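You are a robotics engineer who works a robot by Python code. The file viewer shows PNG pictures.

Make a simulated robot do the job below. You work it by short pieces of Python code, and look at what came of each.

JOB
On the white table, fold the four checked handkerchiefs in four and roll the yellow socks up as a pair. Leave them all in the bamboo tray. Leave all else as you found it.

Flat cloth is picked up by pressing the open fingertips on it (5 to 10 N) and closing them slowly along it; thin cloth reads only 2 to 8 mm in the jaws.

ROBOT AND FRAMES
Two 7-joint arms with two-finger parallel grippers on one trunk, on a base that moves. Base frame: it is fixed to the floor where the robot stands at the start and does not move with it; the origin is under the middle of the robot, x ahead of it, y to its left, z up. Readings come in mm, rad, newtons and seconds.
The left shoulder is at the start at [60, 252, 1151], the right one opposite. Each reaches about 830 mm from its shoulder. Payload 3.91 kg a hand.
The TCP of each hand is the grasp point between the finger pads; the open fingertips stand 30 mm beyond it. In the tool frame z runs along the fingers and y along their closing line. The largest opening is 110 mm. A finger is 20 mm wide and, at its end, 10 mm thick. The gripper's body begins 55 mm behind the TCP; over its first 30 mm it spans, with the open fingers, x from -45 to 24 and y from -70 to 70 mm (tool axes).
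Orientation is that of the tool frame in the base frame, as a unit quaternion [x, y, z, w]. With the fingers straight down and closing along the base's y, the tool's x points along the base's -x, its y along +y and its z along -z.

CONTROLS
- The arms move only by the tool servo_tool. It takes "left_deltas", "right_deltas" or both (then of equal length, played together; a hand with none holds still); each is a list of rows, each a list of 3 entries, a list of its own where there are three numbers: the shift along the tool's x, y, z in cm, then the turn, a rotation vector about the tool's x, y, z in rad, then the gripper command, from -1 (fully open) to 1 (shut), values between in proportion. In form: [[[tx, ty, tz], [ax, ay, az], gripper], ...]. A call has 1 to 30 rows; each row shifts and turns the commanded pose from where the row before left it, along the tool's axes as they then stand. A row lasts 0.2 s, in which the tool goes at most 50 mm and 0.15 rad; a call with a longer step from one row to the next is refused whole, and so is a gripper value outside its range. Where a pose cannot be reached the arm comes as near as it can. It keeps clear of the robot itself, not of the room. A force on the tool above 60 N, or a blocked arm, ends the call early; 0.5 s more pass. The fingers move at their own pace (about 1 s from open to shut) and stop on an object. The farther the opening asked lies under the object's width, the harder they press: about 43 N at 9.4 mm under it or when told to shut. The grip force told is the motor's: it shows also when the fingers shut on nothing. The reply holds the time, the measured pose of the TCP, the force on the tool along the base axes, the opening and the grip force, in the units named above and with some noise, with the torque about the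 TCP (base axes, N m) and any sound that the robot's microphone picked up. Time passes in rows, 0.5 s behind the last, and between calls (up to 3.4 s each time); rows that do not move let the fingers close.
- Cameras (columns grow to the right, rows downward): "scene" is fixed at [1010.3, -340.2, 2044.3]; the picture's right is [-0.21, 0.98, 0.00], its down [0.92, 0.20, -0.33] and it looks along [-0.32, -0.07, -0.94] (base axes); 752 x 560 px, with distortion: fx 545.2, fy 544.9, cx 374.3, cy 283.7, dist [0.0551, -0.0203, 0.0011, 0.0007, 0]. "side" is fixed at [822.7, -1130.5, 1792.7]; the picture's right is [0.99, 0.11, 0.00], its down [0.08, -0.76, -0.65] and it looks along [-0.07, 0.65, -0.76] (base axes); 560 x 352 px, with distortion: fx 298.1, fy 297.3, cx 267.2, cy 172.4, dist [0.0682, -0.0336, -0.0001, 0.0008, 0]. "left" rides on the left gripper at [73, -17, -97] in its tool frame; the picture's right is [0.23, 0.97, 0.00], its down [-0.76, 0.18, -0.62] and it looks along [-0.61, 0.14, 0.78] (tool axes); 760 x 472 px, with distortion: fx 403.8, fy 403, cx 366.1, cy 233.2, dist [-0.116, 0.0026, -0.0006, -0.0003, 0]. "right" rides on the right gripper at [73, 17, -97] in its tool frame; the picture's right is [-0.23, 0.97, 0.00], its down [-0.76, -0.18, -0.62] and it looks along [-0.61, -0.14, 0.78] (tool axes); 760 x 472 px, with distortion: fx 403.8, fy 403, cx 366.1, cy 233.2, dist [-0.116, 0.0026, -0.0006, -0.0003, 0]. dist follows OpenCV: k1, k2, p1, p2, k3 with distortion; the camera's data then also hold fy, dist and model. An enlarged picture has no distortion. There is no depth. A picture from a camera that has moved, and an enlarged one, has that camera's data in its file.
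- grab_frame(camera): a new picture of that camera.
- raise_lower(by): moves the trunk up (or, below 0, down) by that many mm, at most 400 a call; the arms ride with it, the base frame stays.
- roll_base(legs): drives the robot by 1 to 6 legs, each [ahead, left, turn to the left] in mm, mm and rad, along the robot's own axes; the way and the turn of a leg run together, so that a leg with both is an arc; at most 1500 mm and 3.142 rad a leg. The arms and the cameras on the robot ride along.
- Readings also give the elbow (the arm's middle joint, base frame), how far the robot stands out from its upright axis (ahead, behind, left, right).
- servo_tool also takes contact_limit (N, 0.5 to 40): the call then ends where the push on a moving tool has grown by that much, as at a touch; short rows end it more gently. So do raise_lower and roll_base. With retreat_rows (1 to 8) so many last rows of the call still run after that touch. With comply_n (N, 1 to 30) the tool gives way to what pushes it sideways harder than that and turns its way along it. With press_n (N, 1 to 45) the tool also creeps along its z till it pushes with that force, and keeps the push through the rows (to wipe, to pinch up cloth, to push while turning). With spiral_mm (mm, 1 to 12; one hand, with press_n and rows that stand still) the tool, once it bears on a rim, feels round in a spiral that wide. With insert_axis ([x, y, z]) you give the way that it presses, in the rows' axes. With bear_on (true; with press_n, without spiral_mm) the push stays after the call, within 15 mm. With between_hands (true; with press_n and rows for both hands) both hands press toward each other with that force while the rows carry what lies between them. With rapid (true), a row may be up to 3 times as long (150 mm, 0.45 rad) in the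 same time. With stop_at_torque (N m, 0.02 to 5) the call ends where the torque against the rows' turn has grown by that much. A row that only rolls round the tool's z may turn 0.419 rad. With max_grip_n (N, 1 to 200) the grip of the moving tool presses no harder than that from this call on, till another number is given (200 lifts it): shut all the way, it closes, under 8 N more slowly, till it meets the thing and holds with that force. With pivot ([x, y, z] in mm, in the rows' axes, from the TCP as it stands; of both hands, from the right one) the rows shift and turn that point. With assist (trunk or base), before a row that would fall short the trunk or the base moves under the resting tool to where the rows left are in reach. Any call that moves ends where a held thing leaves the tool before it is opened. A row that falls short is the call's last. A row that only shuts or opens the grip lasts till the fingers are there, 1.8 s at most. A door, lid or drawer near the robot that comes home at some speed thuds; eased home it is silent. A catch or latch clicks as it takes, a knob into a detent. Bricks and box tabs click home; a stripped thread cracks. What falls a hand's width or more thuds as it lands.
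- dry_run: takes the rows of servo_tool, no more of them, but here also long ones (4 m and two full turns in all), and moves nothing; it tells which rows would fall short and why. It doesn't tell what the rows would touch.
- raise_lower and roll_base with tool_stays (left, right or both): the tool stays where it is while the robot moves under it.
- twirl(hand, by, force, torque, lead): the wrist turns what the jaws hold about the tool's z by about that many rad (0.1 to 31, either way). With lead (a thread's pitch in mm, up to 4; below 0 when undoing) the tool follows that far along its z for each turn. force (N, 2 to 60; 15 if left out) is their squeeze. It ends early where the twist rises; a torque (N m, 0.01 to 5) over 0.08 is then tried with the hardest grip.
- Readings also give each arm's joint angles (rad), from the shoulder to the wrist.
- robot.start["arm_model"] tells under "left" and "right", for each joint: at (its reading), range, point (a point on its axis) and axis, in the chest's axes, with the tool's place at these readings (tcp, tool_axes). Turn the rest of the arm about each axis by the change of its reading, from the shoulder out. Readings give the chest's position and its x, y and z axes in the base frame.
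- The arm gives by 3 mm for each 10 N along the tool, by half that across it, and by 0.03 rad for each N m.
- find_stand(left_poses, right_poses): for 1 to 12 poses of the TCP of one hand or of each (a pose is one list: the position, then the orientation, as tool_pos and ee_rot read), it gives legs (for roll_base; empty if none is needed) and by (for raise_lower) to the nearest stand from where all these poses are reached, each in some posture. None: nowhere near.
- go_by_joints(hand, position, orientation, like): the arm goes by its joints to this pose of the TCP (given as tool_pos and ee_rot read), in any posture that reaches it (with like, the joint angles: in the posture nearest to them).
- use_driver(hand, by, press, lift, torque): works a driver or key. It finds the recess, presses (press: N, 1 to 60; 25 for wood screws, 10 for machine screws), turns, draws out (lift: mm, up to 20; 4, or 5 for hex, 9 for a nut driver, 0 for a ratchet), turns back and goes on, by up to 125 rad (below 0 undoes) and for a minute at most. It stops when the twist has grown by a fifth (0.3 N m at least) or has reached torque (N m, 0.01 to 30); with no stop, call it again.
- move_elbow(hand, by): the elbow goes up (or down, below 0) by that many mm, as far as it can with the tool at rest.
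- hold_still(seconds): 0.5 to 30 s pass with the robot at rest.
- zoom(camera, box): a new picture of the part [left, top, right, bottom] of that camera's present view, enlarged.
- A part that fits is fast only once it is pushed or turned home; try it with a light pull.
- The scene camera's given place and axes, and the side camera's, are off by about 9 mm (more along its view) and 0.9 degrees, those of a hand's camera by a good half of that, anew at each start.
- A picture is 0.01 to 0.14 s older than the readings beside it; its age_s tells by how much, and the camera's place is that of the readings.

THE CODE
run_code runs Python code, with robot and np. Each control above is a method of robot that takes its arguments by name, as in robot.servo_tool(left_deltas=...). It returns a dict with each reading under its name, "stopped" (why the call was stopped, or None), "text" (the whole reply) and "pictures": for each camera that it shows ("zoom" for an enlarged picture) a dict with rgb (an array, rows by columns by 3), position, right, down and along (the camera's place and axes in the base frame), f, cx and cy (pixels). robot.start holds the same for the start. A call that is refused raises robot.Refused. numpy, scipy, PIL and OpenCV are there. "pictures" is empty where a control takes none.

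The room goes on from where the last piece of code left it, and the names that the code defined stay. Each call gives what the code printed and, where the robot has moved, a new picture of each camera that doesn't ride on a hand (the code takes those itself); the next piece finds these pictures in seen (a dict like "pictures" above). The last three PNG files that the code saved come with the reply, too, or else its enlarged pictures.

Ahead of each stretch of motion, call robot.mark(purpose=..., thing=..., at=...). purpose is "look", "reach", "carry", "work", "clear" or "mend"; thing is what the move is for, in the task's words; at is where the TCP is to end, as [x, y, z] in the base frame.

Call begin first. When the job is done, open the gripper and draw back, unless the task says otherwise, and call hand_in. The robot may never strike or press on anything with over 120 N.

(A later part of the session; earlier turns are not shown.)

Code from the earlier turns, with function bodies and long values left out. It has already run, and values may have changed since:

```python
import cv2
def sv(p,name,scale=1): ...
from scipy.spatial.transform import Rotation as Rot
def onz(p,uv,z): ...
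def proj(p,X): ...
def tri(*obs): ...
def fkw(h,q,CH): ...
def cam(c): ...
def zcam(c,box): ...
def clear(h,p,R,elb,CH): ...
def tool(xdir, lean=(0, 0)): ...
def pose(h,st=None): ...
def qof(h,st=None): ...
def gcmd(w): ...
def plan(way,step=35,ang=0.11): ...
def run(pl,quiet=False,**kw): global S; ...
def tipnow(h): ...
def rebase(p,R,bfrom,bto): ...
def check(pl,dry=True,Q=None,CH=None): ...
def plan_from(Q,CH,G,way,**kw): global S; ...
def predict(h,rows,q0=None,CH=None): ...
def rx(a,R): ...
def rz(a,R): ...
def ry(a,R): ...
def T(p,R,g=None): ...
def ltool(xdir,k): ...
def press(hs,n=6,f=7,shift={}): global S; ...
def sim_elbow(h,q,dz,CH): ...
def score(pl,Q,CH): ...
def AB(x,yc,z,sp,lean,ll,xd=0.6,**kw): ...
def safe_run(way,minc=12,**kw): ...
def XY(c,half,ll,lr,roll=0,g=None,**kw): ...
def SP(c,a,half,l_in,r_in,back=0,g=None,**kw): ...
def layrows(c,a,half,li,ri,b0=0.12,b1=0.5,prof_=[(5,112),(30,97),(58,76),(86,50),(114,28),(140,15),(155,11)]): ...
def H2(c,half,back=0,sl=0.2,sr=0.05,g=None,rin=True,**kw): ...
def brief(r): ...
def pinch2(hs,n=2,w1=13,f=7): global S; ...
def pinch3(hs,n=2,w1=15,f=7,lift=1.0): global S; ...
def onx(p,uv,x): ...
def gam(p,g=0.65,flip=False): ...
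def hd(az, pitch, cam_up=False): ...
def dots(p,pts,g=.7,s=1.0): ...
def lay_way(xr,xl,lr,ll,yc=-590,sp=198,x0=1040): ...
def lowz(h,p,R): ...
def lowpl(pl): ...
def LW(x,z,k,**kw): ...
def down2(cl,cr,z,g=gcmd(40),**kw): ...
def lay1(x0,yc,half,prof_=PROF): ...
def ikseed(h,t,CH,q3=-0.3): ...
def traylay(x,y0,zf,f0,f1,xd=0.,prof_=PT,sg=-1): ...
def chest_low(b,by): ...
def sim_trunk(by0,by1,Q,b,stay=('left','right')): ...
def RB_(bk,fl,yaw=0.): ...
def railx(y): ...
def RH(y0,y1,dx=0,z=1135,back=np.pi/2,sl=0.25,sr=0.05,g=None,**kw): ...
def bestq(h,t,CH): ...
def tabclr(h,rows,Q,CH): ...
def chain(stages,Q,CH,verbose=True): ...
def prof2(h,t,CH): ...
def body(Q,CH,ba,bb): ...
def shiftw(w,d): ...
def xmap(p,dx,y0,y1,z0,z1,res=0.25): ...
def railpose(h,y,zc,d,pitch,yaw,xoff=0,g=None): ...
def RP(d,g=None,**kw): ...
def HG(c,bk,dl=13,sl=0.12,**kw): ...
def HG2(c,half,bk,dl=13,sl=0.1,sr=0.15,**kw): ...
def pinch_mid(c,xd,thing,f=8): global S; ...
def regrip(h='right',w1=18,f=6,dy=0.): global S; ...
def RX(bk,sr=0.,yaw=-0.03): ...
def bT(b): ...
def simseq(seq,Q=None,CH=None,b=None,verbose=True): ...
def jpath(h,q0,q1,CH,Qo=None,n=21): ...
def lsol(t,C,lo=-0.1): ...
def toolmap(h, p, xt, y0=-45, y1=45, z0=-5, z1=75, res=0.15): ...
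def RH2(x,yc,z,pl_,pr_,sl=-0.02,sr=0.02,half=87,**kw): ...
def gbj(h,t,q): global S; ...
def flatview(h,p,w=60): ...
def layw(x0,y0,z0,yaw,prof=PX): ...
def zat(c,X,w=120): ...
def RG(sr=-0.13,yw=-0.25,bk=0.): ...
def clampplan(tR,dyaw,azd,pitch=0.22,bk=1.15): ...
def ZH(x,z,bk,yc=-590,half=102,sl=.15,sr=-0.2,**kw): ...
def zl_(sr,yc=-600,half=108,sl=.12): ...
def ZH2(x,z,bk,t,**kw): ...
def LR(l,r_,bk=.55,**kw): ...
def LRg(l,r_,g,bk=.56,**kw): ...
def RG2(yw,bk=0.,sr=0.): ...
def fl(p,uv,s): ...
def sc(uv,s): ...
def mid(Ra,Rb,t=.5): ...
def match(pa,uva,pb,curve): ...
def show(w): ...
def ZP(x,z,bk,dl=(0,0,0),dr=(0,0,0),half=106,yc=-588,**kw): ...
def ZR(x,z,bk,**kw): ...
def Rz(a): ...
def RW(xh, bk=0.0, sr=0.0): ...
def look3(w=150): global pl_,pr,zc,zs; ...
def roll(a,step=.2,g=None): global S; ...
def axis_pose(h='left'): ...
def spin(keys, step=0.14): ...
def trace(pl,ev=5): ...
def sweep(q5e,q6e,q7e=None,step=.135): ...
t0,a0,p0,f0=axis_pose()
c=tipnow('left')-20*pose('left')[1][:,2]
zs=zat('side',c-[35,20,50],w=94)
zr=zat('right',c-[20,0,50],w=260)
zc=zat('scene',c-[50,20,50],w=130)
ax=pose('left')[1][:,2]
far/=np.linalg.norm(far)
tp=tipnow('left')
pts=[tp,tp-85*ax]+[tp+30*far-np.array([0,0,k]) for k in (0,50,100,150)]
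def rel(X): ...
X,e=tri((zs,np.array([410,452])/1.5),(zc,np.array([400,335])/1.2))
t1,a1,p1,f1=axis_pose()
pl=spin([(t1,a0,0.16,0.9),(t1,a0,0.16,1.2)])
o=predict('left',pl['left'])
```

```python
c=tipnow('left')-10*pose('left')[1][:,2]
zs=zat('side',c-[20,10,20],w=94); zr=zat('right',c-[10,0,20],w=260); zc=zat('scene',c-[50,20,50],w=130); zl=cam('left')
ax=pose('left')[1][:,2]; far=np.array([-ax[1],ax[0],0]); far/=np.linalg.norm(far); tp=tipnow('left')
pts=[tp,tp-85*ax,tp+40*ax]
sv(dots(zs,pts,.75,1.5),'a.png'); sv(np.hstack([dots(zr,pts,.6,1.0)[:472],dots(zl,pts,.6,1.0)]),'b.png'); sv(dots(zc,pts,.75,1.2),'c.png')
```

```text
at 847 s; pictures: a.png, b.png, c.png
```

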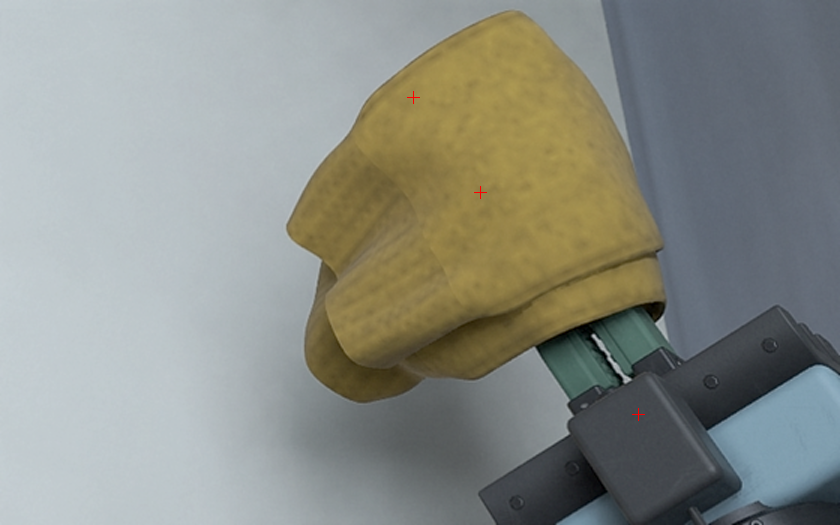

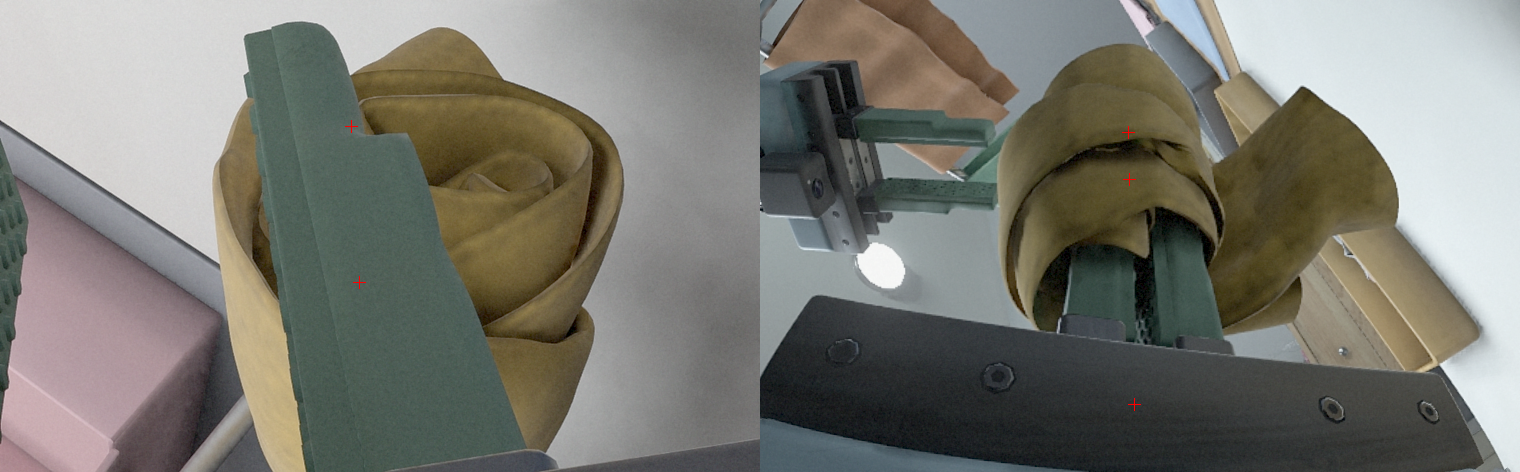

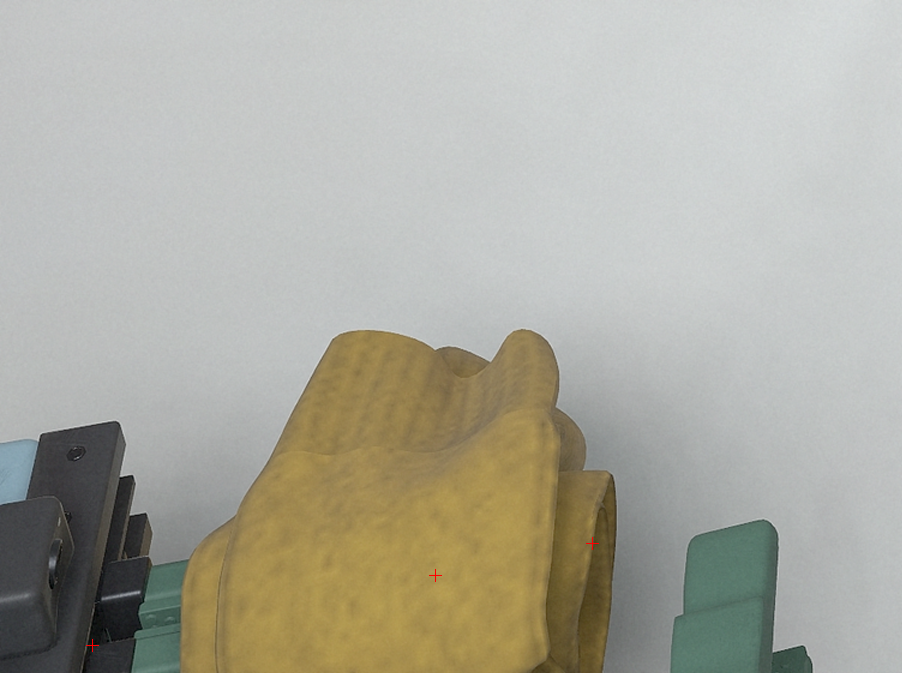

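```python
def rel(X):
    d=np.array(X)-tipnow('left'); ax=pose('left')[1][:,2]; far=np.array([-ax[1],ax[0],0]); far/=np.linalg.norm(far)
    return np.array([d@ax,d@far,d@np.cross(ax,far)]).round()
for nm,obs in [('outer tipside',[(zs,np.array([288,230])/1.5),(zc,np.array([525,330])/1.2)]),('outer wristside',[(zs,np.array([372,367])/1.5),(zc,np.array([338,335])/1.2)]),
               ('outer cuff start tip',[(zs,np.array([353,133])/1.5),(zc,np.array([553,412])/1.2)]),('outer cuff start wrist',[(zs,np.array([470,315])/1.5),(zc,np.array([275,455])/1.2)]),
               ('inner low corner',[(zs,np.array([365,402])/1.5),(zl,np.array([637,225]))]),('inner tip corner',[(zr,np.array([440,28])),(zl,np.array([545,87]))])]:
    X,e=tri(*obs); print(nm,X.round(),e,rel(X))
# visual hull sections
def ymask(p):
    hsv=cv2.cvtColor(p['rgb'],cv2.COLOR_RGB2HSV); return ((hsv[...,0]>14)&(hsv[...,0]<32)&(hsv[...,1]>70))
def gmask(p):
    hsv=cv2.cvtColor(p['rgb'],cv2.COLOR_RGB2HSV); return cv2.dilate((((hsv[...,0]>55)&(hsv[...,0]<100)&(hsv[...,1]>30))).astype(np.uint8),np.ones((5,5)))>0
up=np.cross(ax,far)
ims=[]
for s in (-45,-20,5,25):
    u,v=np.meshgrid(np.arange(110,-70,-.5),np.arange(70,-130,-.5)); X=tp+s*ax+u[...,None]*far+v[...,None]*up
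    im=np.zeros(u.shape+(3,),np.uint8)
    for k,p in enumerate([zs,zc,zr]):
        uv=np.array(proj(p,X.reshape(-1,3))).reshape(-1,2); m=ymask(p)|(gmask(p) if k==2 else False); H,W=m.shape
        ok=(uv[:,0]>=0)&(uv[:,0]<W-1)&(uv[:,1]>=0)&(uv[:,1]<H-1); val=np.ones(len(uv),bool); val[ok]=m[uv[ok,1].astype(int),uv[ok,0].astype(int)]
        im[...,k]=val.reshape(u.shape)*200+30
    for g in range(-120,120,20):
        im[:,np.abs(u[0]-g)<.3]//=2; im[np.abs(v[:,0]-g)<.3]//=2
    cv2.circle(im,(220,140),4,(255,0,0),-1); cv2.putText(im,str(s),(5,20),0,.7,(0,0,0),2); ims.append(im)
sv(np.hstack(ims),'a.png')
```

```text
outer tipside [1131. -706.  904.] [1.2, 1.2] [ 21.  56. -29.]
outer wristside [1146. -755.  913.] [5.5, 5.5] [-31.  60. -28.]
outer cuff start tip [1146. -682.  936.] [2.0, 2.0] [32. 33.  5.]
outer cuff start wrist [1170. -749.  946.] [2.9, 2.9] [-40.  35.   4.]
inner low corner [1161. -754.  874.] [1.7, 1.7] [-29.  46. -67.]
inner tip corner [1165. -692.  862.] [0.9, 0.9] [ 28.  19. -70.]
at 847 s; pictures: a.png
```

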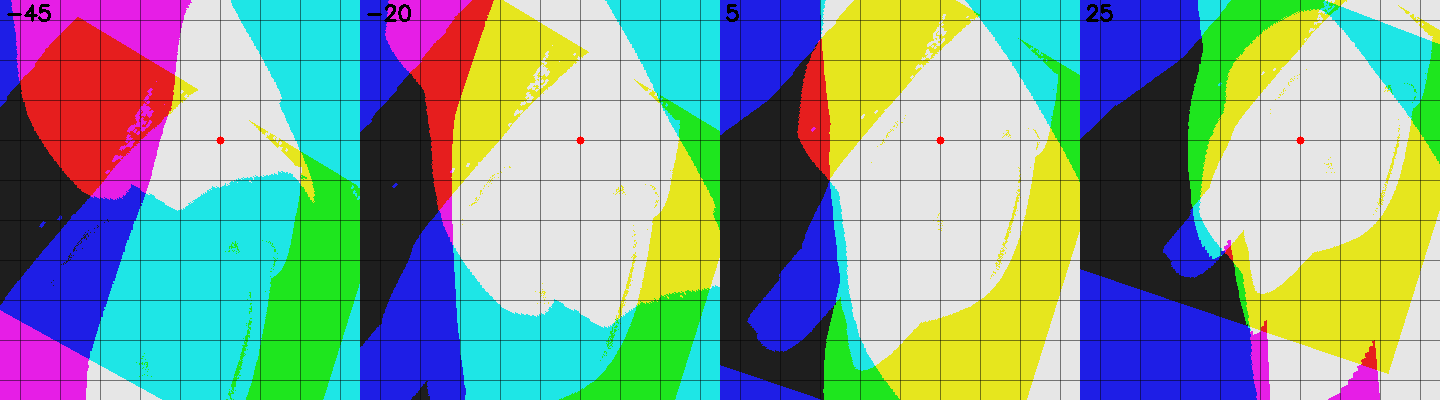

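```python
def secmap(p,s,res=.25,U=(90,-70),V=(70,-90),g=.6):
    tp=tipnow('left'); ax=pose('left')[1][:,2]; far=np.array([-ax[1],ax[0],0]); far/=np.linalg.norm(far); up=np.cross(ax,far)
    u,v=np.meshgrid(np.arange(U[0],U[1],-res),np.arange(V[0],V[1],-res)); X=tp+s*ax+u[...,None]*far+v[...,None]*up
    uv=np.array(proj(p,X.reshape(-1,3))).reshape(u.shape+(2,)).astype(np.float32)
    im=cv2.remap(gam(p,g),uv[...,0],uv[...,1],cv2.INTER_CUBIC)
    for k in range(-120,120,20):
        im[:,np.abs(u[0]-k)<res*.6]=(255,0,0) if k==0 else (90,90,255); im[np.abs(v[:,0]-k)<res*.6]=(255,0,0) if k==0 else (90,90,255)
    return im
sv(np.hstack([secmap(cam('right'),35),secmap(zl,-45)]),'a.png')
```

```text
at 851 s; pictures: a.png
```

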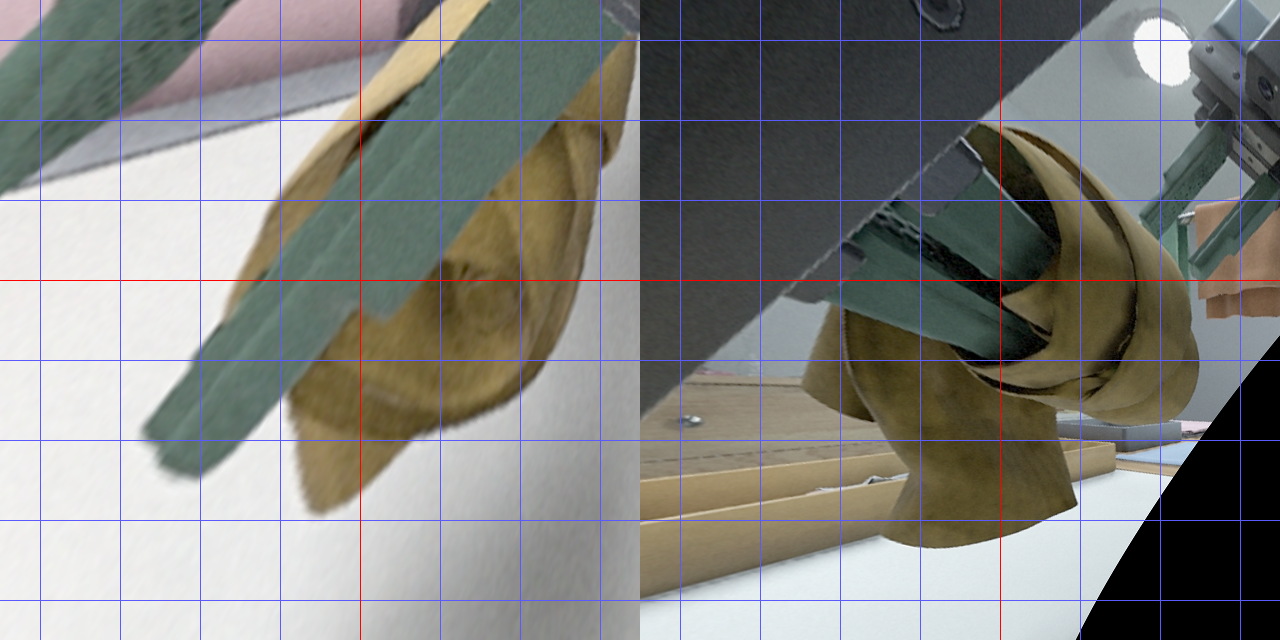

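```python
tp=tipnow('left'); RL=pose('left')[1]; ax=RL[:,2]; far=np.array([-ax[1],ax[0],0]); far/=np.linalg.norm(far); up=np.cross(ax,far)
def gripR(bk,tl):
    # fingers across the roll; bk: lean about the roll's axis; tl: fingers lean toward the roll's tip end
    z=far*np.sin(bk)-up*np.cos(bk); x=ax.copy(); R=np.c_[x,np.cross(z,x),z]
    return R@Rot.from_rotvec([0,tl,0]).as_matrix()
for bk,tl in [(.6,0.),(.6,.2),(.4,.2),(.7,.3)]:
    Rg=gripR(bk,tl); R0_=gripR(bk,0); cl=far*np.cos(bk)+up*np.sin(bk)
    tcp=tp+10*ax-9*cl-4*R0_[:,2]
    way=[{'right':(tcp-85*R0_[:,2]+25*ax,Rg,-1.)},{'right':(tcp-45*R0_[:,2],Rg,-1.)},{'right':(tcp,Rg,-1.)}]
    print(bk,tl,tcp.round(),Rg[:,2].round(2))
    simseq([('grip',way),('out',[{'left':(pose('left')[0]-75*ax,RL,None)}])])
```

```text
0.6 0.0 [1194. -687.  932.] [-0.48 -0.33 -0.81]
grip     | r clr 68 fore-postW tab 205 err 0 q6min -1.34 q4 2.07-2.21 end q3 -0.90 q5 0.92 q7 -0.92 | apart 48 n 6
out      | l clr 90 fore-postG tab 149 err 0 q6min -0.79 q4 1.77-1.93 end q3 -2.44 q5 -0.97 q7 -2.87 | apart 71 n 3
0.6 0.2 [1194. -687.  932.] [-0.54 -0.14 -0.83]
grip     | r clr 74 fore-postW tab 207 err 0 q6min -1.53 q4 2.11-2.26 end q3 -0.99 q5 0.72 q7 -0.77 | apart 34 n 6
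out      | l clr 90 fore-postG tab 149 err 0 q6min -0.79 q4 1.77-1.93 end q3 -2.44 q5 -0.97 q7 -2.87 | apart 57 n 3
0.4 0.2 [1194. -687.  934.] [-0.37 -0.09 -0.92]
grip     | r clr 61 fore-postW tab 215 err 0 q6min -1.70 q4 2.00-2.11 end q3 -1.02 q5 0.91 q7 -0.84 | apart 37 n 8
out      | l clr 90 fore-postG tab 149 err 0 q6min -0.79 q4 1.77-1.93 end q3 -2.44 q5 -0.97 q7 -2.87 | apart 60 n 3
0.7 0.3 [1194. -688.  931.] [-0.64 -0.06 -0.77]
grip     | r clr 74 fore-postW tab 221 err 0 q6min -1.57 q4 2.16-2.35 end q3 -1.02 q5 0.52 q7 -0.68 | apart 26 n 7
out      | l clr 90 fore-postG tab 149 err 0 q6min -0.79 q4 1.77-1.93 end q3 -2.44 q5 -0.97 q7 -2.87 | apart 49 n 3
at 851 s; pictures: none, as the robot has not moved
```

```python
bk,tl=.6,.2
Rg=gripR(bk,tl); R0_=gripR(bk,0); cl=far*np.cos(bk)+up*np.sin(bk); tcp=tp+10*ax-9*cl-4*R0_[:,2]
wayG=[{'right':(tcp-85*R0_[:,2]+25*ax,Rg,-1.)},{'right':(tcp-45*R0_[:,2],Rg,-1.)},{'right':(tcp,Rg,-1.)}]
pL=pose('left')[0]; t1,a1,p1,f1=axis_pose()
Q1,CH1,b1=simseq([('grip',wayG),('out',[{'left':(pL-75*ax,RL,None)}])],verbose=False)
def RT(tl,az=3.09): return tool(az,(np.sin(tl)*np.cos(az),np.sin(tl)*np.sin(az)))
for bs in [(1490,-850,3.1),(1500,-830,3.1),(1520,-850,3.1)]:
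  for lp,az,pt,f in [((1400,-830,930),1.8,.3,1.2),((1400,-830,900),1.8,.5,1.2),((1390,-800,900),1.8,.5,2.0)]:
    print('---',bs,lp,az,pt,f)
    Rl=hd(az,pt,True)@Rz(f)
    dx=np.array([b1[0]-bs[0],b1[1]-bs[1],0])
    seq=[('park',[{'left':(np.array(lp),Rl,None),'right':(np.array([1150,-740,930]),mid(Rg,RT(tl),.6),None)}]),('base',bs),
         ('carry',[{'right':(np.array([795,-690,900]),RT(tl),None)},{'right':(np.array([795,-735,830]),RT(tl),None)}])]
    simseq(seq,Q1,CH1,b1)
```

```text
--- (1490, -850, 3.1) (1400, -830, 930) 1.8 0.3 1.2
park     | l clr 121 fore-postG tab 158 err 0 q6min -0.78 q4 1.98-2.39 end q3 -2.33 q5 -0.70 q7 -2.39 | r clr 73 elbow-postW tab 206 err 0 q6min -1.53 q4 1.74-2.08 end q3 -1.17 q5 0.99 q7 -1.56 | apart 109 n 11
base [1490.  -850.     3.1] {'left': '25 fore-postG tip [1186. -776.  921.]', 'right': '31 elbow-towel tip [ 933. -718.  902.]'}
carry    | r clr 45 elbow-towel tab 150 err 10 q6min -1.51 q4 0.36-1.58 end q3 -1.31 q5 1.09 q7 -2.63 | apart 162 n 8
--- (1490, -850, 3.1) (1400, -830, 900) 1.8 0.5 1.2
park     | l clr 120 fore-postG tab 158 err 0 q6min -0.78 q4 1.98-2.38 end q3 -2.36 q5 -0.42 q7 -2.49 | r clr 73 elbow-postW tab 205 err 0 q6min -1.53 q4 1.74-2.08 end q3 -1.17 q5 0.99 q7 -1.56 | apart 108 n 12
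base [1490.  -850.     3.1] {'left': '4 fore-postG tip [1187. -778.  886.]', 'right': '31 elbow-towel tip [ 933. -718.  902.]'}
carry    | r clr 45 elbow-towel tab 150 err 10 q6min -1.51 q4 0.36-1.58 end q3 -1.31 q5 1.09 q7 -2.63 | apart 159 n 8
--- (1490, -850, 3.1) (1390, -800, 900) 1.8 0.5 2.0
park     | l clr 121 fore-postG tab 158 err 0 q6min -0.83 q4 1.99-2.30 end q3 -2.48 q5 -0.50 q7 -2.95 | r clr 73 elbow-postW tab 205 err 0 q6min -1.53 q4 1.74-2.07 end q3 -1.17 q5 1.00 q7 -1.56 | apart 108 n 8
base [1490.  -850.     3.1] {'left': '-33 fore-postG tip [1177. -748.  886.]', 'right': '30 elbow-towel tip [ 933. -718.  902.]'}
carry    | r clr 45 elbow-towel tab 150 err 10 q6min -1.51 q4 0.36-1.58 end q3 -1.31 q5 1.09 q7 -2.63 | apart 127 n 8
--- (1500, -830, 3.1) (1400, -830, 930) 1.8 0.3 1.2
park     | l clr 121 fore-postG tab 158 err 0 q6min -0.78 q4 1.98-2.39 end q3 -2.33 q5 -0.70 q7 -2.39 | r clr 73 elbow-postW tab 206 err 0 q6min -1.53 q4 1.74-2.08 end q3 -1.17 q5 0.99 q7 -1.56 | apart 109 n 11
base [1500.  -830.     3.1] {'left': '17 fore-postG tip [1196. -756.  921.]', 'right': '10 elbow-towel tip [ 943. -698.  902.]'}
carry    | r clr 29 elbow-towel tab 150 err 15 q6min -1.51 q4 0.17-1.57 end q3 -0.09 q5 -0.07 q7 -2.82 | apart 130 n 8
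--- (1500, -830, 3.1) (1400, -830, 900) 1.8 0.5 1.2
park     | l clr 120 fore-postG tab 158 err 0 q6min -0.78 q4 1.98-2.38 end q3 -2.36 q5 -0.42 q7 -2.49 | r clr 73 elbow-postW tab 205 err 0 q6min -1.53 q4 1.74-2.08 end q3 -1.17 q5 0.99 q7 -1.56 | apart 108 n 12
base [1500.  -830.     3.1] {'left': '0 fore-postG tip [1197. -758.  886.]', 'right': '10 elbow-towel tip [ 943. -698.  902.]'}
carry    | r clr 29 elbow-towel tab 150 err 15 q6min -1.51 q4 0.17-1.57 end q3 -0.09 q5 -0.07 q7 -2.82 | apart 130 n 8
--- (1500, -830, 3.1) (1390, -800, 900) 1.8 0.5 2.0
park     | l clr 121 fore-postG tab 158 err 0 q6min -0.83 q4 1.99-2.30 end q3 -2.48 q5 -0.50 q7 -2.95 | r clr 73 elbow-postW tab 205 err 0 q6min -1.53 q4 1.74-2.07 end q3 -1.17 q5 1.00 q7 -1.56 | apart 108 n 8
base [1500.  -830.     3.1] {'left': '-34 fore-postG tip [1187. -728.  886.]', 'right': '10 elbow-towel tip [ 943. -698.  902.]'}
carry    | r clr 29 elbow-towel tab 150 err 15 q6min -1.51 q4 0.17-1.57 end q3 -0.09 q5 -0.07 q7 -2.82 | apart 102 n 8
--- (1520, -850, 3.1) (1400, -830, 930) 1.8 0.3 1.2
park     | l clr 121 fore-postG tab 158 err 0 q6min -0.78 q4 1.98-2.39 end q3 -2.33 q5 -0.70 q7 -2.39 | r clr 73 elbow-postW tab 206 err 0 q6min -1.53 q4 1.74-2.08 end q3 -1.17 q5 0.99 q7 -1.56 | apart 109 n 11
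base [1520.  -850.     3.1] {'left': '46 fore-postG tip [1216. -776.  921.]', 'right': '30 elbow-towel tip [ 963. -718.  902.]'}
carry    | r clr 44 elbow-towel tab 150 err 27 q6min -1.51 q4 0.12-1.59 end q3 -0.16 q5 -0.01 q7 -2.85 | apart 129 n 9
--- (1520, -850, 3.1) (1400, -830, 900) 1.8 0.5 1.2
park     | l clr 120 fore-postG tab 158 err 0 q6min -0.78 q4 1.98-2.38 end q3 -2.36 q5 -0.42 q7 -2.49 | r clr 73 elbow-postW tab 205 err 0 q6min -1.53 q4 1.74-2.08 end q3 -1.17 q5 0.99 q7 -1.56 | apart 108 n 12
base [1520.  -850.     3.1] {'left': '27 fore-postG tip [1217. -778.  886.]', 'right': '30 elbow-towel tip [ 963. -718.  902.]'}
carry    | r clr 44 elbow-towel tab 150 err 27 q6min -1.51 q4 0.12-1.59 end q3 -0.16 q5 -0.01 q7 -2.85 | apart 125 n 9
--- (1520, -850, 3.1) (1390, -800, 900) 1.8 0.5 2.0
park     | l clr 121 fore-postG tab 158 err 0 q6min -0.83 q4 1.99-2.30 end q3 -2.48 q5 -0.50 q7 -2.95 | r clr 73 elbow-postW tab 205 err 0 q6min -1.53 q4 1.74-2.07 end q3 -1.17 q5 1.00 q7 -1.56 | apart 108 n 8
base [1520.  -850.     3.1] {'left': '-8 fore-postG tip [1207. -748.  886.]', 'right': '30 elbow-towel tip [ 963. -718.  902.]'}
carry    | r clr 44 elbow-towel tab 150 err 27 q6min -1.50 q4 0.12-1.59 end q3 -0.16 q5 -0.00 q7 -2.85 | apart 93 n 9
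at 851 s; pictures: none, as the robot has not moved
```

```python
def evalseq(seq,Q,CH,b0):
    Q=dict(Q); w={}; 
    for st in seq:
        if st[0]=='base':
            for h in Q:
                cs=[]
                for t in np.linspace(0,1,6):
                    C2=rebase(*CH,b0,np.array(b0)+(np.array(st[1])-np.array(b0))*t); p,R,P_=fkw(h,Q[h],C2); cs.append(clear(h,p,R,P_[3],C2))
                w[h]=min(w.get(h,(999,'')),min(cs))
            CH=rebase(*CH,b0,st[1]); b0=st[1]
        else:
            pl=plan_from(Q,CH,None,st[1],step=45,ang=.14)
            for h in pl:
                o=predict(h,pl[h],Q[h],CH); w[h]=min(w.get(h,(999,'')),min(k[2] for k in o)); w['err'+h[0]]=max(w.get('err'+h[0],0),max(k[3] for k in o)); Q[h]=o[-1][0]
    return w,Q,CH
import itertools
Rl=hd(1.8,.2,True)@Rz(1.2)
for (az,xt,tl_) in [(3.09,795,.2),(-.05,815,0.)]:
    Rg=gripR(.6,tl_); wayG=[{'right':(tcp-85*R0_[:,2]+25*ax,Rg,-1.)},{'right':(tcp-45*R0_[:,2],Rg,-1.)},{'right':(tcp,Rg,-1.)}]
    Q1,CH1,b1=simseq([('grip',wayG),('out',[{'left':(pL-75*ax,RL,None)}])],verbose=False)
    Rf=RT(tl_,az)
    for bs in [(1470,-880,3.1),(1475,-870,3.25),(1490,-870,3.35),(1490,-830,3.35),(1490,-900,3.35)]:
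        seq=[('park',[{'left':(np.array([1410,-850,950]),Rl,None),'right':(np.array([1150,-760,930]),mid(Rg,Rf,.5),None)}]),('base',bs),
             ('carry',[{'right':(np.array([xt,-700,900]),Rf,None)},{'right':(np.array([xt,-730,830]),Rf,None)}])]
        w,Qe,Ce=evalseq(seq,Q1,CH1,b1); print(az,bs,'L %d %s'%w['left'],'R %d %s'%w['right'],'err %.0f %.0f'%(w['errl'],w['errr']),Qe['right'].round(2))
```

```text
3.09 (1470, -880, 3.1) L 42 hand-postG R 67 elbow-towel err 0 0 [ 1.64  0.11 -1.32  0.69  1.08 -1.28 -2.54]
3.09 (1475, -870, 3.25) L 42 hand-postG R 77 elbow-postW err 0 0 [ 1.59  0.38 -1.29  0.99  1.06 -1.33 -2.38]
3.09 (1490, -870, 3.35) L 54 hand-postG R 77 elbow-postW err 0 0 [ 1.56  0.52 -1.26  1.07  1.07 -1.34 -2.35]
3.09 (1490, -830, 3.35) L 69 hand-postG R 77 elbow-postW err 0 0 [ 1.58  0.43 -1.27  1.01  1.05 -1.34 -2.32]
3.09 (1490, -900, 3.35) L 53 hand-postG R 77 elbow-postW err 0 0 [ 1.54  0.59 -1.24  1.1   1.08 -1.33 -2.39]
-0.05 (1470, -880, 3.1) L 42 hand-postG R 92 elbow-postW err 0 0 [ 1.58 -0.07 -0.72  0.42  0.63 -1.51  0.35]
-0.05 (1475, -870, 3.25) L 42 hand-postG R 92 elbow-postW err 0 0 [ 1.4   0.18 -0.65  0.86  0.63 -1.68  0.5 ]
-0.05 (1490, -870, 3.35) L 54 hand-postG R 92 elbow-postW err 0 0 [ 1.35  0.31 -0.59  0.95  0.65 -1.71  0.52]
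-0.05 (1490, -830, 3.35) L 69 hand-postG R 92 elbow-postW err 0 0 [ 1.39  0.23 -0.62  0.88  0.63 -1.69  0.56]
-0.05 (1490, -900, 3.35) L 53 hand-postG R 85 hand-postG err 0 0 [ 1.33  0.37 -0.58  0.98  0.67 -1.71  0.49]
at 851 s; pictures: none, as the robot has not moved
```

```python
bk,tl=.6,.15
Rg=gripR(bk,tl); R0_=gripR(bk,0); cl=far*np.cos(bk)+up*np.sin(bk); ap=R0_[:,2]; tcp=tp+10*ax-9*cl-4*ap
def relg(X): d=np.array(X)-tp; return np.array([d@ax,d@cl,d@ap]).round()
print('now',relg(tipnow('right')))
way=[{'right':(tcp-90*ap+30*ax,Rg,-.7),'n':4},{'right':(tcp-70*ap+2*ax,Rg,-1.),'n':2}]
pl=plan(way); print([list(relg(r[0]+30*r[1][:,2])) for r in pl['right']]); check(pl,True)
robot.mark(purpose='reach',thing='yellow socks',at=[float(v) for v in tcp])
run(pl)
pr=cam('right'); pl_=cam('left'); zs=zat('side',tp+[0,10,10],w=130)
Pf=[tcp+30*Rg[:,2]+s*55*Rg[:,1] for s in (-1,1)]+[tcp]
sv(np.hstack([dots(pr,Pf,.65),dots(pl_,Pf,.65)]),'a.png'); sv(dots(zs,Pf,.75,1.5),'b.png')
```

```text
now [ 87.  31. -81.]
[[np.float64(76.0), np.float64(21.0), np.float64(-77.0)], [np.float64(66.0), np.float64(11.0), np.float64(-72.0)], [np.float64(55.0), np.float64(1.0), np.float64(-68.0)], [np.float64(44.0), np.float64(-9.0), np.float64(-64.0)], [np.float64(30.0), np.float64(-9.0), np.float64(-54.0)], [np.float64(16.0), np.float64(-9.0), np.float64(-44.0)]]
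right 6 rows; min clear 65 fore-postW @0; max err 0; end q [ 1.31  0.87 -0.87  2.26  0.92 -1.51 -0.77] elb [1470. -375. 1041.]
  arms apart 75 @5
dry: every row is in reach
t 856.1 stopped: None {'stops so far': 1}
  left tip [1188.  -700.2  935.2] F [-0.7, 0.1, -0.7] Mx_tool 0.08 w 3.7 g 43.4 elb [ 1299. -1118.  1189.] q [ 2.09  0.09 -2.37  1.68 -0.94 -0.71 -2.81] clr 84 fore-postG
  right tip [1210.6 -668.4  964.1] F [0.4, -0.3, 0.7] Mx_tool 0.03 w 109.5 g 0.1 elb [1470. -374. 1044.] q [ 1.32  0.87 -0.89  2.26  0.9  -1.51 -0.76] clr 95 elbow-postW
at 857 s; pictures: scene, side, a.png, b.png
```

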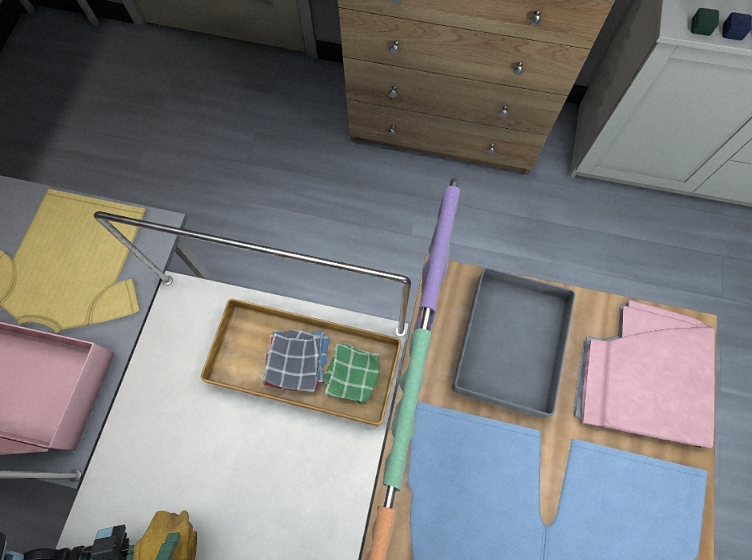

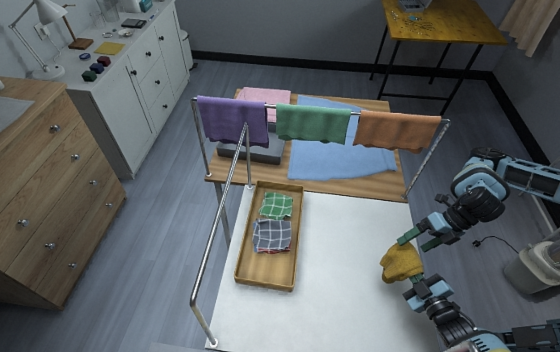

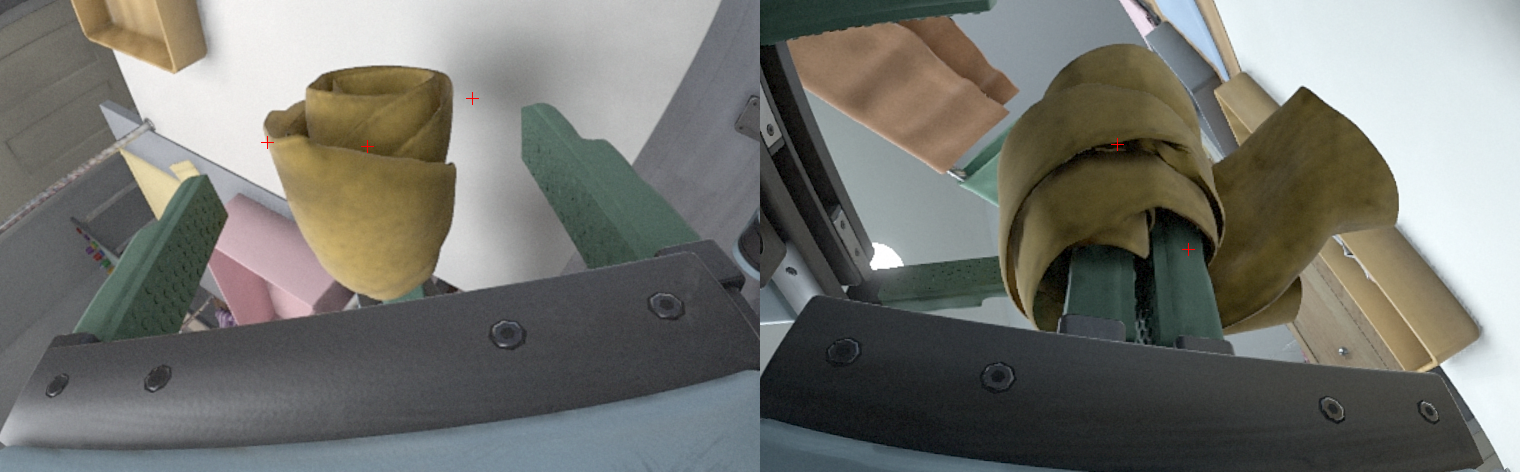

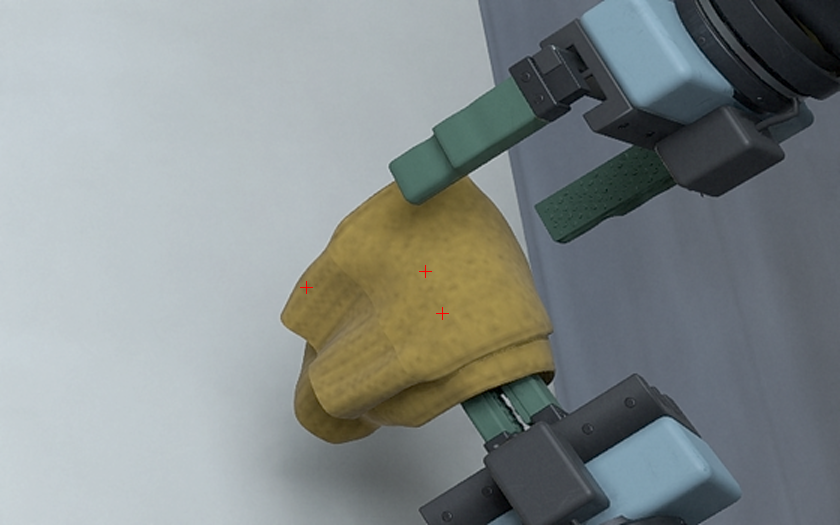

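```python
X,e=tri((pr,np.array([453,163])),(zr,np.array([585,312]))); print(relg(X),e)
X,e=tri((pr,np.array([320,147])),(zs,np.array([463,177])/1.5)); print('kink',relg(X),e)
X,e=tri((pr,np.array([447,75])),(zr,np.array([615,160]))); print('heel',relg(X),e)
z2=zcam('right',(220,30,520,330)); sv(gam(z2,.7),'b.png')
sv(np.hstack([secmap(pr,20),secmap(pr,42)]),'a.png')
```

```text
[ -2. -46. -13.] [0.5, 0.5]
kink [ 27.   1. -51.] [0.8, 0.8]
heel [ 36. -48. -15.] [0.3, 0.3]
at 861 s; pictures: b.png, a.png
```

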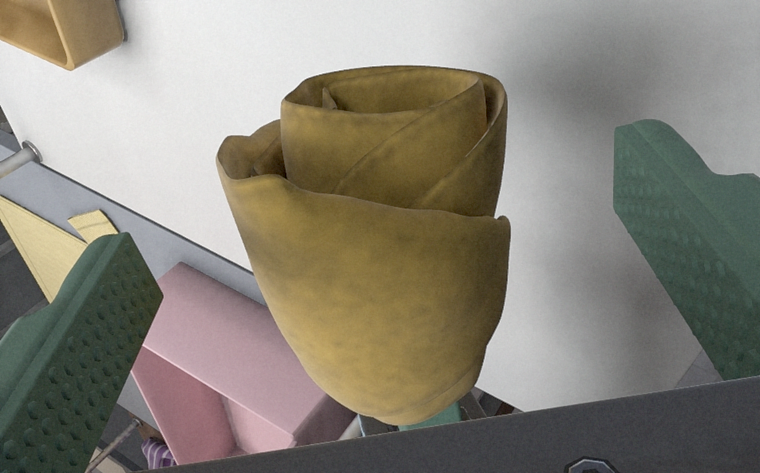

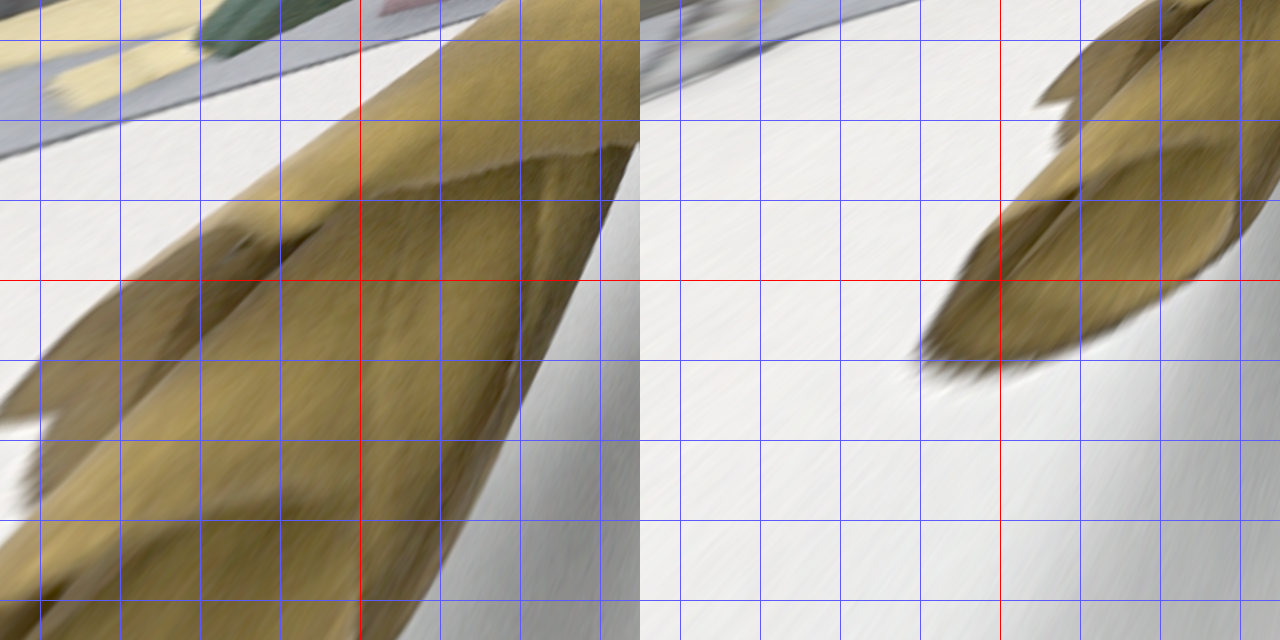

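```python
tcp=tp+1*ax-3*cl-2*ap
way=[{'right':(tcp,Rg,-1.),'step':20},{'right':(tcp,Rg,gcmd(44)),'n':6}]
pl=plan(way); check(pl,True)
robot.mark(purpose='reach',thing='yellow socks',at=[float(v) for v in tcp])
run(pl,max_grip_n=10)
def look2(w=130):
    global pr,pl_,zs,zc
    c=pose('right')[0]
    pr=cam('right'); pl_=cam('left'); zs=zat('side',c-[10,10,10],w=w); zc=zat('scene',c-[40,10,30],w=w*1.3)
    sv(np.hstack([gam(pr,.65),gam(pl_,.65)]),'a.png'); sv(gam(zs,.75),'b.png',1.5); sv(gam(zc,.75),'c.png',1.1)
look2()
```

```text
right 10 rows; min clear 89 elbow-postW @9; max err 0; end q [ 1.28  0.73 -0.99  2.09  0.76 -1.42 -0.79] elb [1451. -409. 1014.]
  arms apart 32 @3
dry: every row is in reach
t 870.4 stopped: None {'stops so far': 1}
  left tip [1186.5 -700.9  937.1] F [-4.4, -1.1, 1.5] Mx_tool -0.00 w 3.7 g 42.9 elb [ 1299. -1119.  1190.] q [ 2.09  0.09 -2.37  1.68 -0.94 -0.72 -2.81] clr 84 fore-postG
  right tip [1177.2 -702.9  909.1] F [4.4, 1.0, 0.5] Mx_tool 0.09 w 44.8 g 3.8 elb [1452. -408. 1014.] q [ 1.27  0.73 -0.98  2.09  0.77 -1.42 -0.8 ] clr 89 elbow-postW
at 872 s; pictures: scene, side, a.png, b.png, c.png
```

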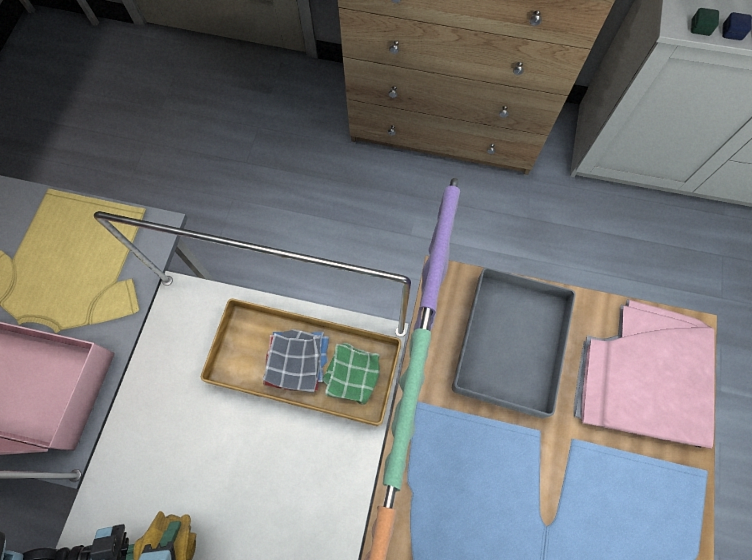

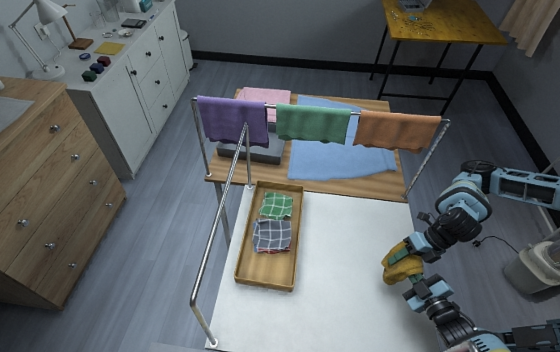

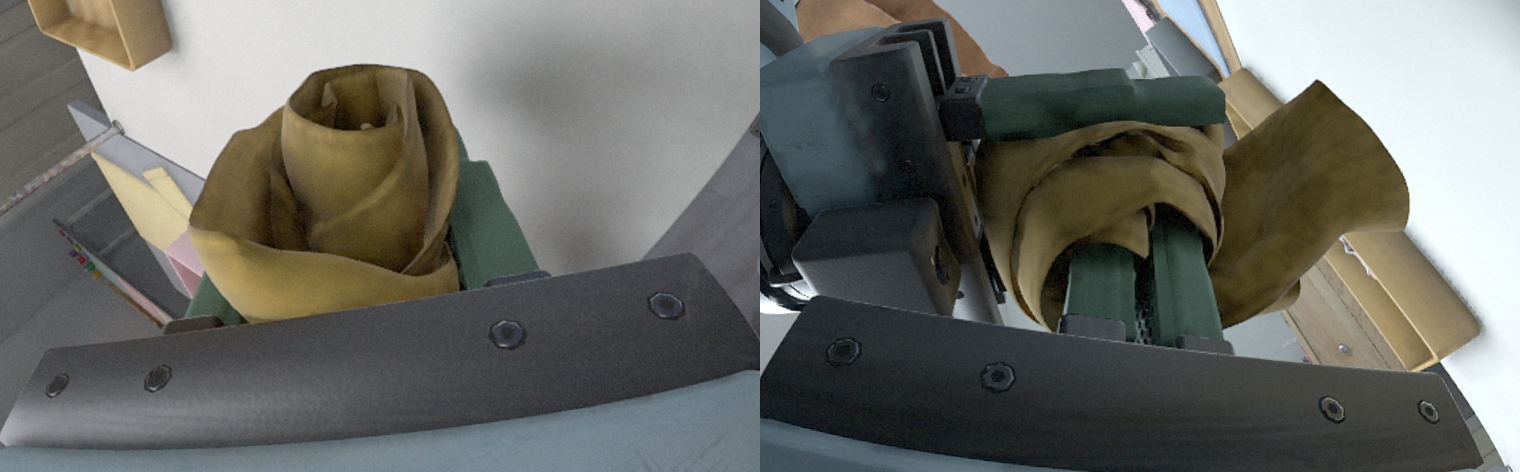

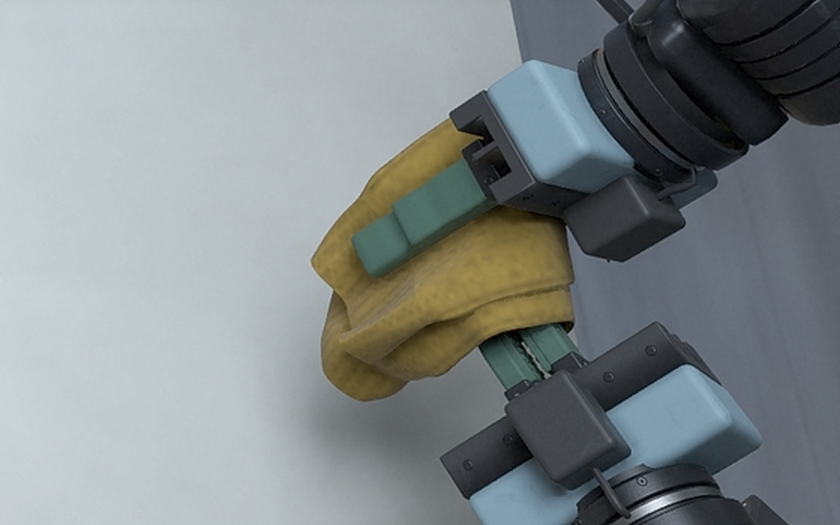

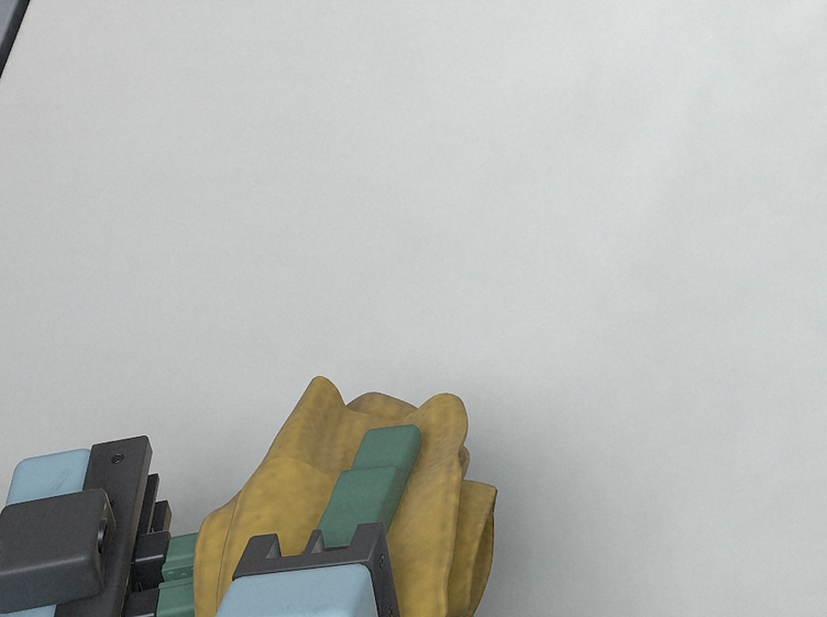

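```python
pL,RL=pose('left'); pR,RR=pose('right')
way=[{'left':(pL,RL,gcmd(12.5)),'right':(pR-2.5*cl,RR,None),'n':3},{'left':(pL-18*ax,RL,None),'n':4}]
pl=plan(way); check(pl,True)
robot.mark(purpose='clear',thing='yellow socks',at=[float(v) for v in pL-75*ax])
run(pl); look2()
```

```text
left 7 rows; min clear 84 fore-postG @0; max err 0; end q [ 2.11  0.13 -2.39  1.74 -0.95 -0.74 -2.82] elb [ 1299. -1133.  1195.]
right 7 rows; min clear 90 elbow-postW @0; max err 0; end q [ 1.27  0.74 -0.98  2.09  0.77 -1.42 -0.79] elb [1453. -407. 1013.]
  arms apart 31 @2
dry: every row is in reach
t 878.7 stopped: stopped in row 7 (right hand): the held thing left the tool; the commanded pose is now the measured one {'stops so far': 1, 'stopped in row 7 (right hand)': 'the held thing left the tool; the commanded pose is now the measured one'}
  left tip [1194.8 -716.6  938.6] F [-1.9, 0.4, -0.1] Mx_tool 0.03 w 12.2 g 0.1 elb [ 1299. -1132.  1196.] q [ 2.11  0.13 -2.39  1.75 -0.94 -0.73 -2.83] clr 88 fore-postG
  right tip [1178.4 -703.   908.9] F [1.6, -0.6, 0.0] Mx_tool 0.07 w 44.0 g 0.9 elb [1452. -408. 1013.] q [ 1.27  0.73 -0.98  2.1   0.76 -1.42 -0.79] clr 89 elbow-postW
at 880 s; pictures: scene, side, a.png, b.png, c.png
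```

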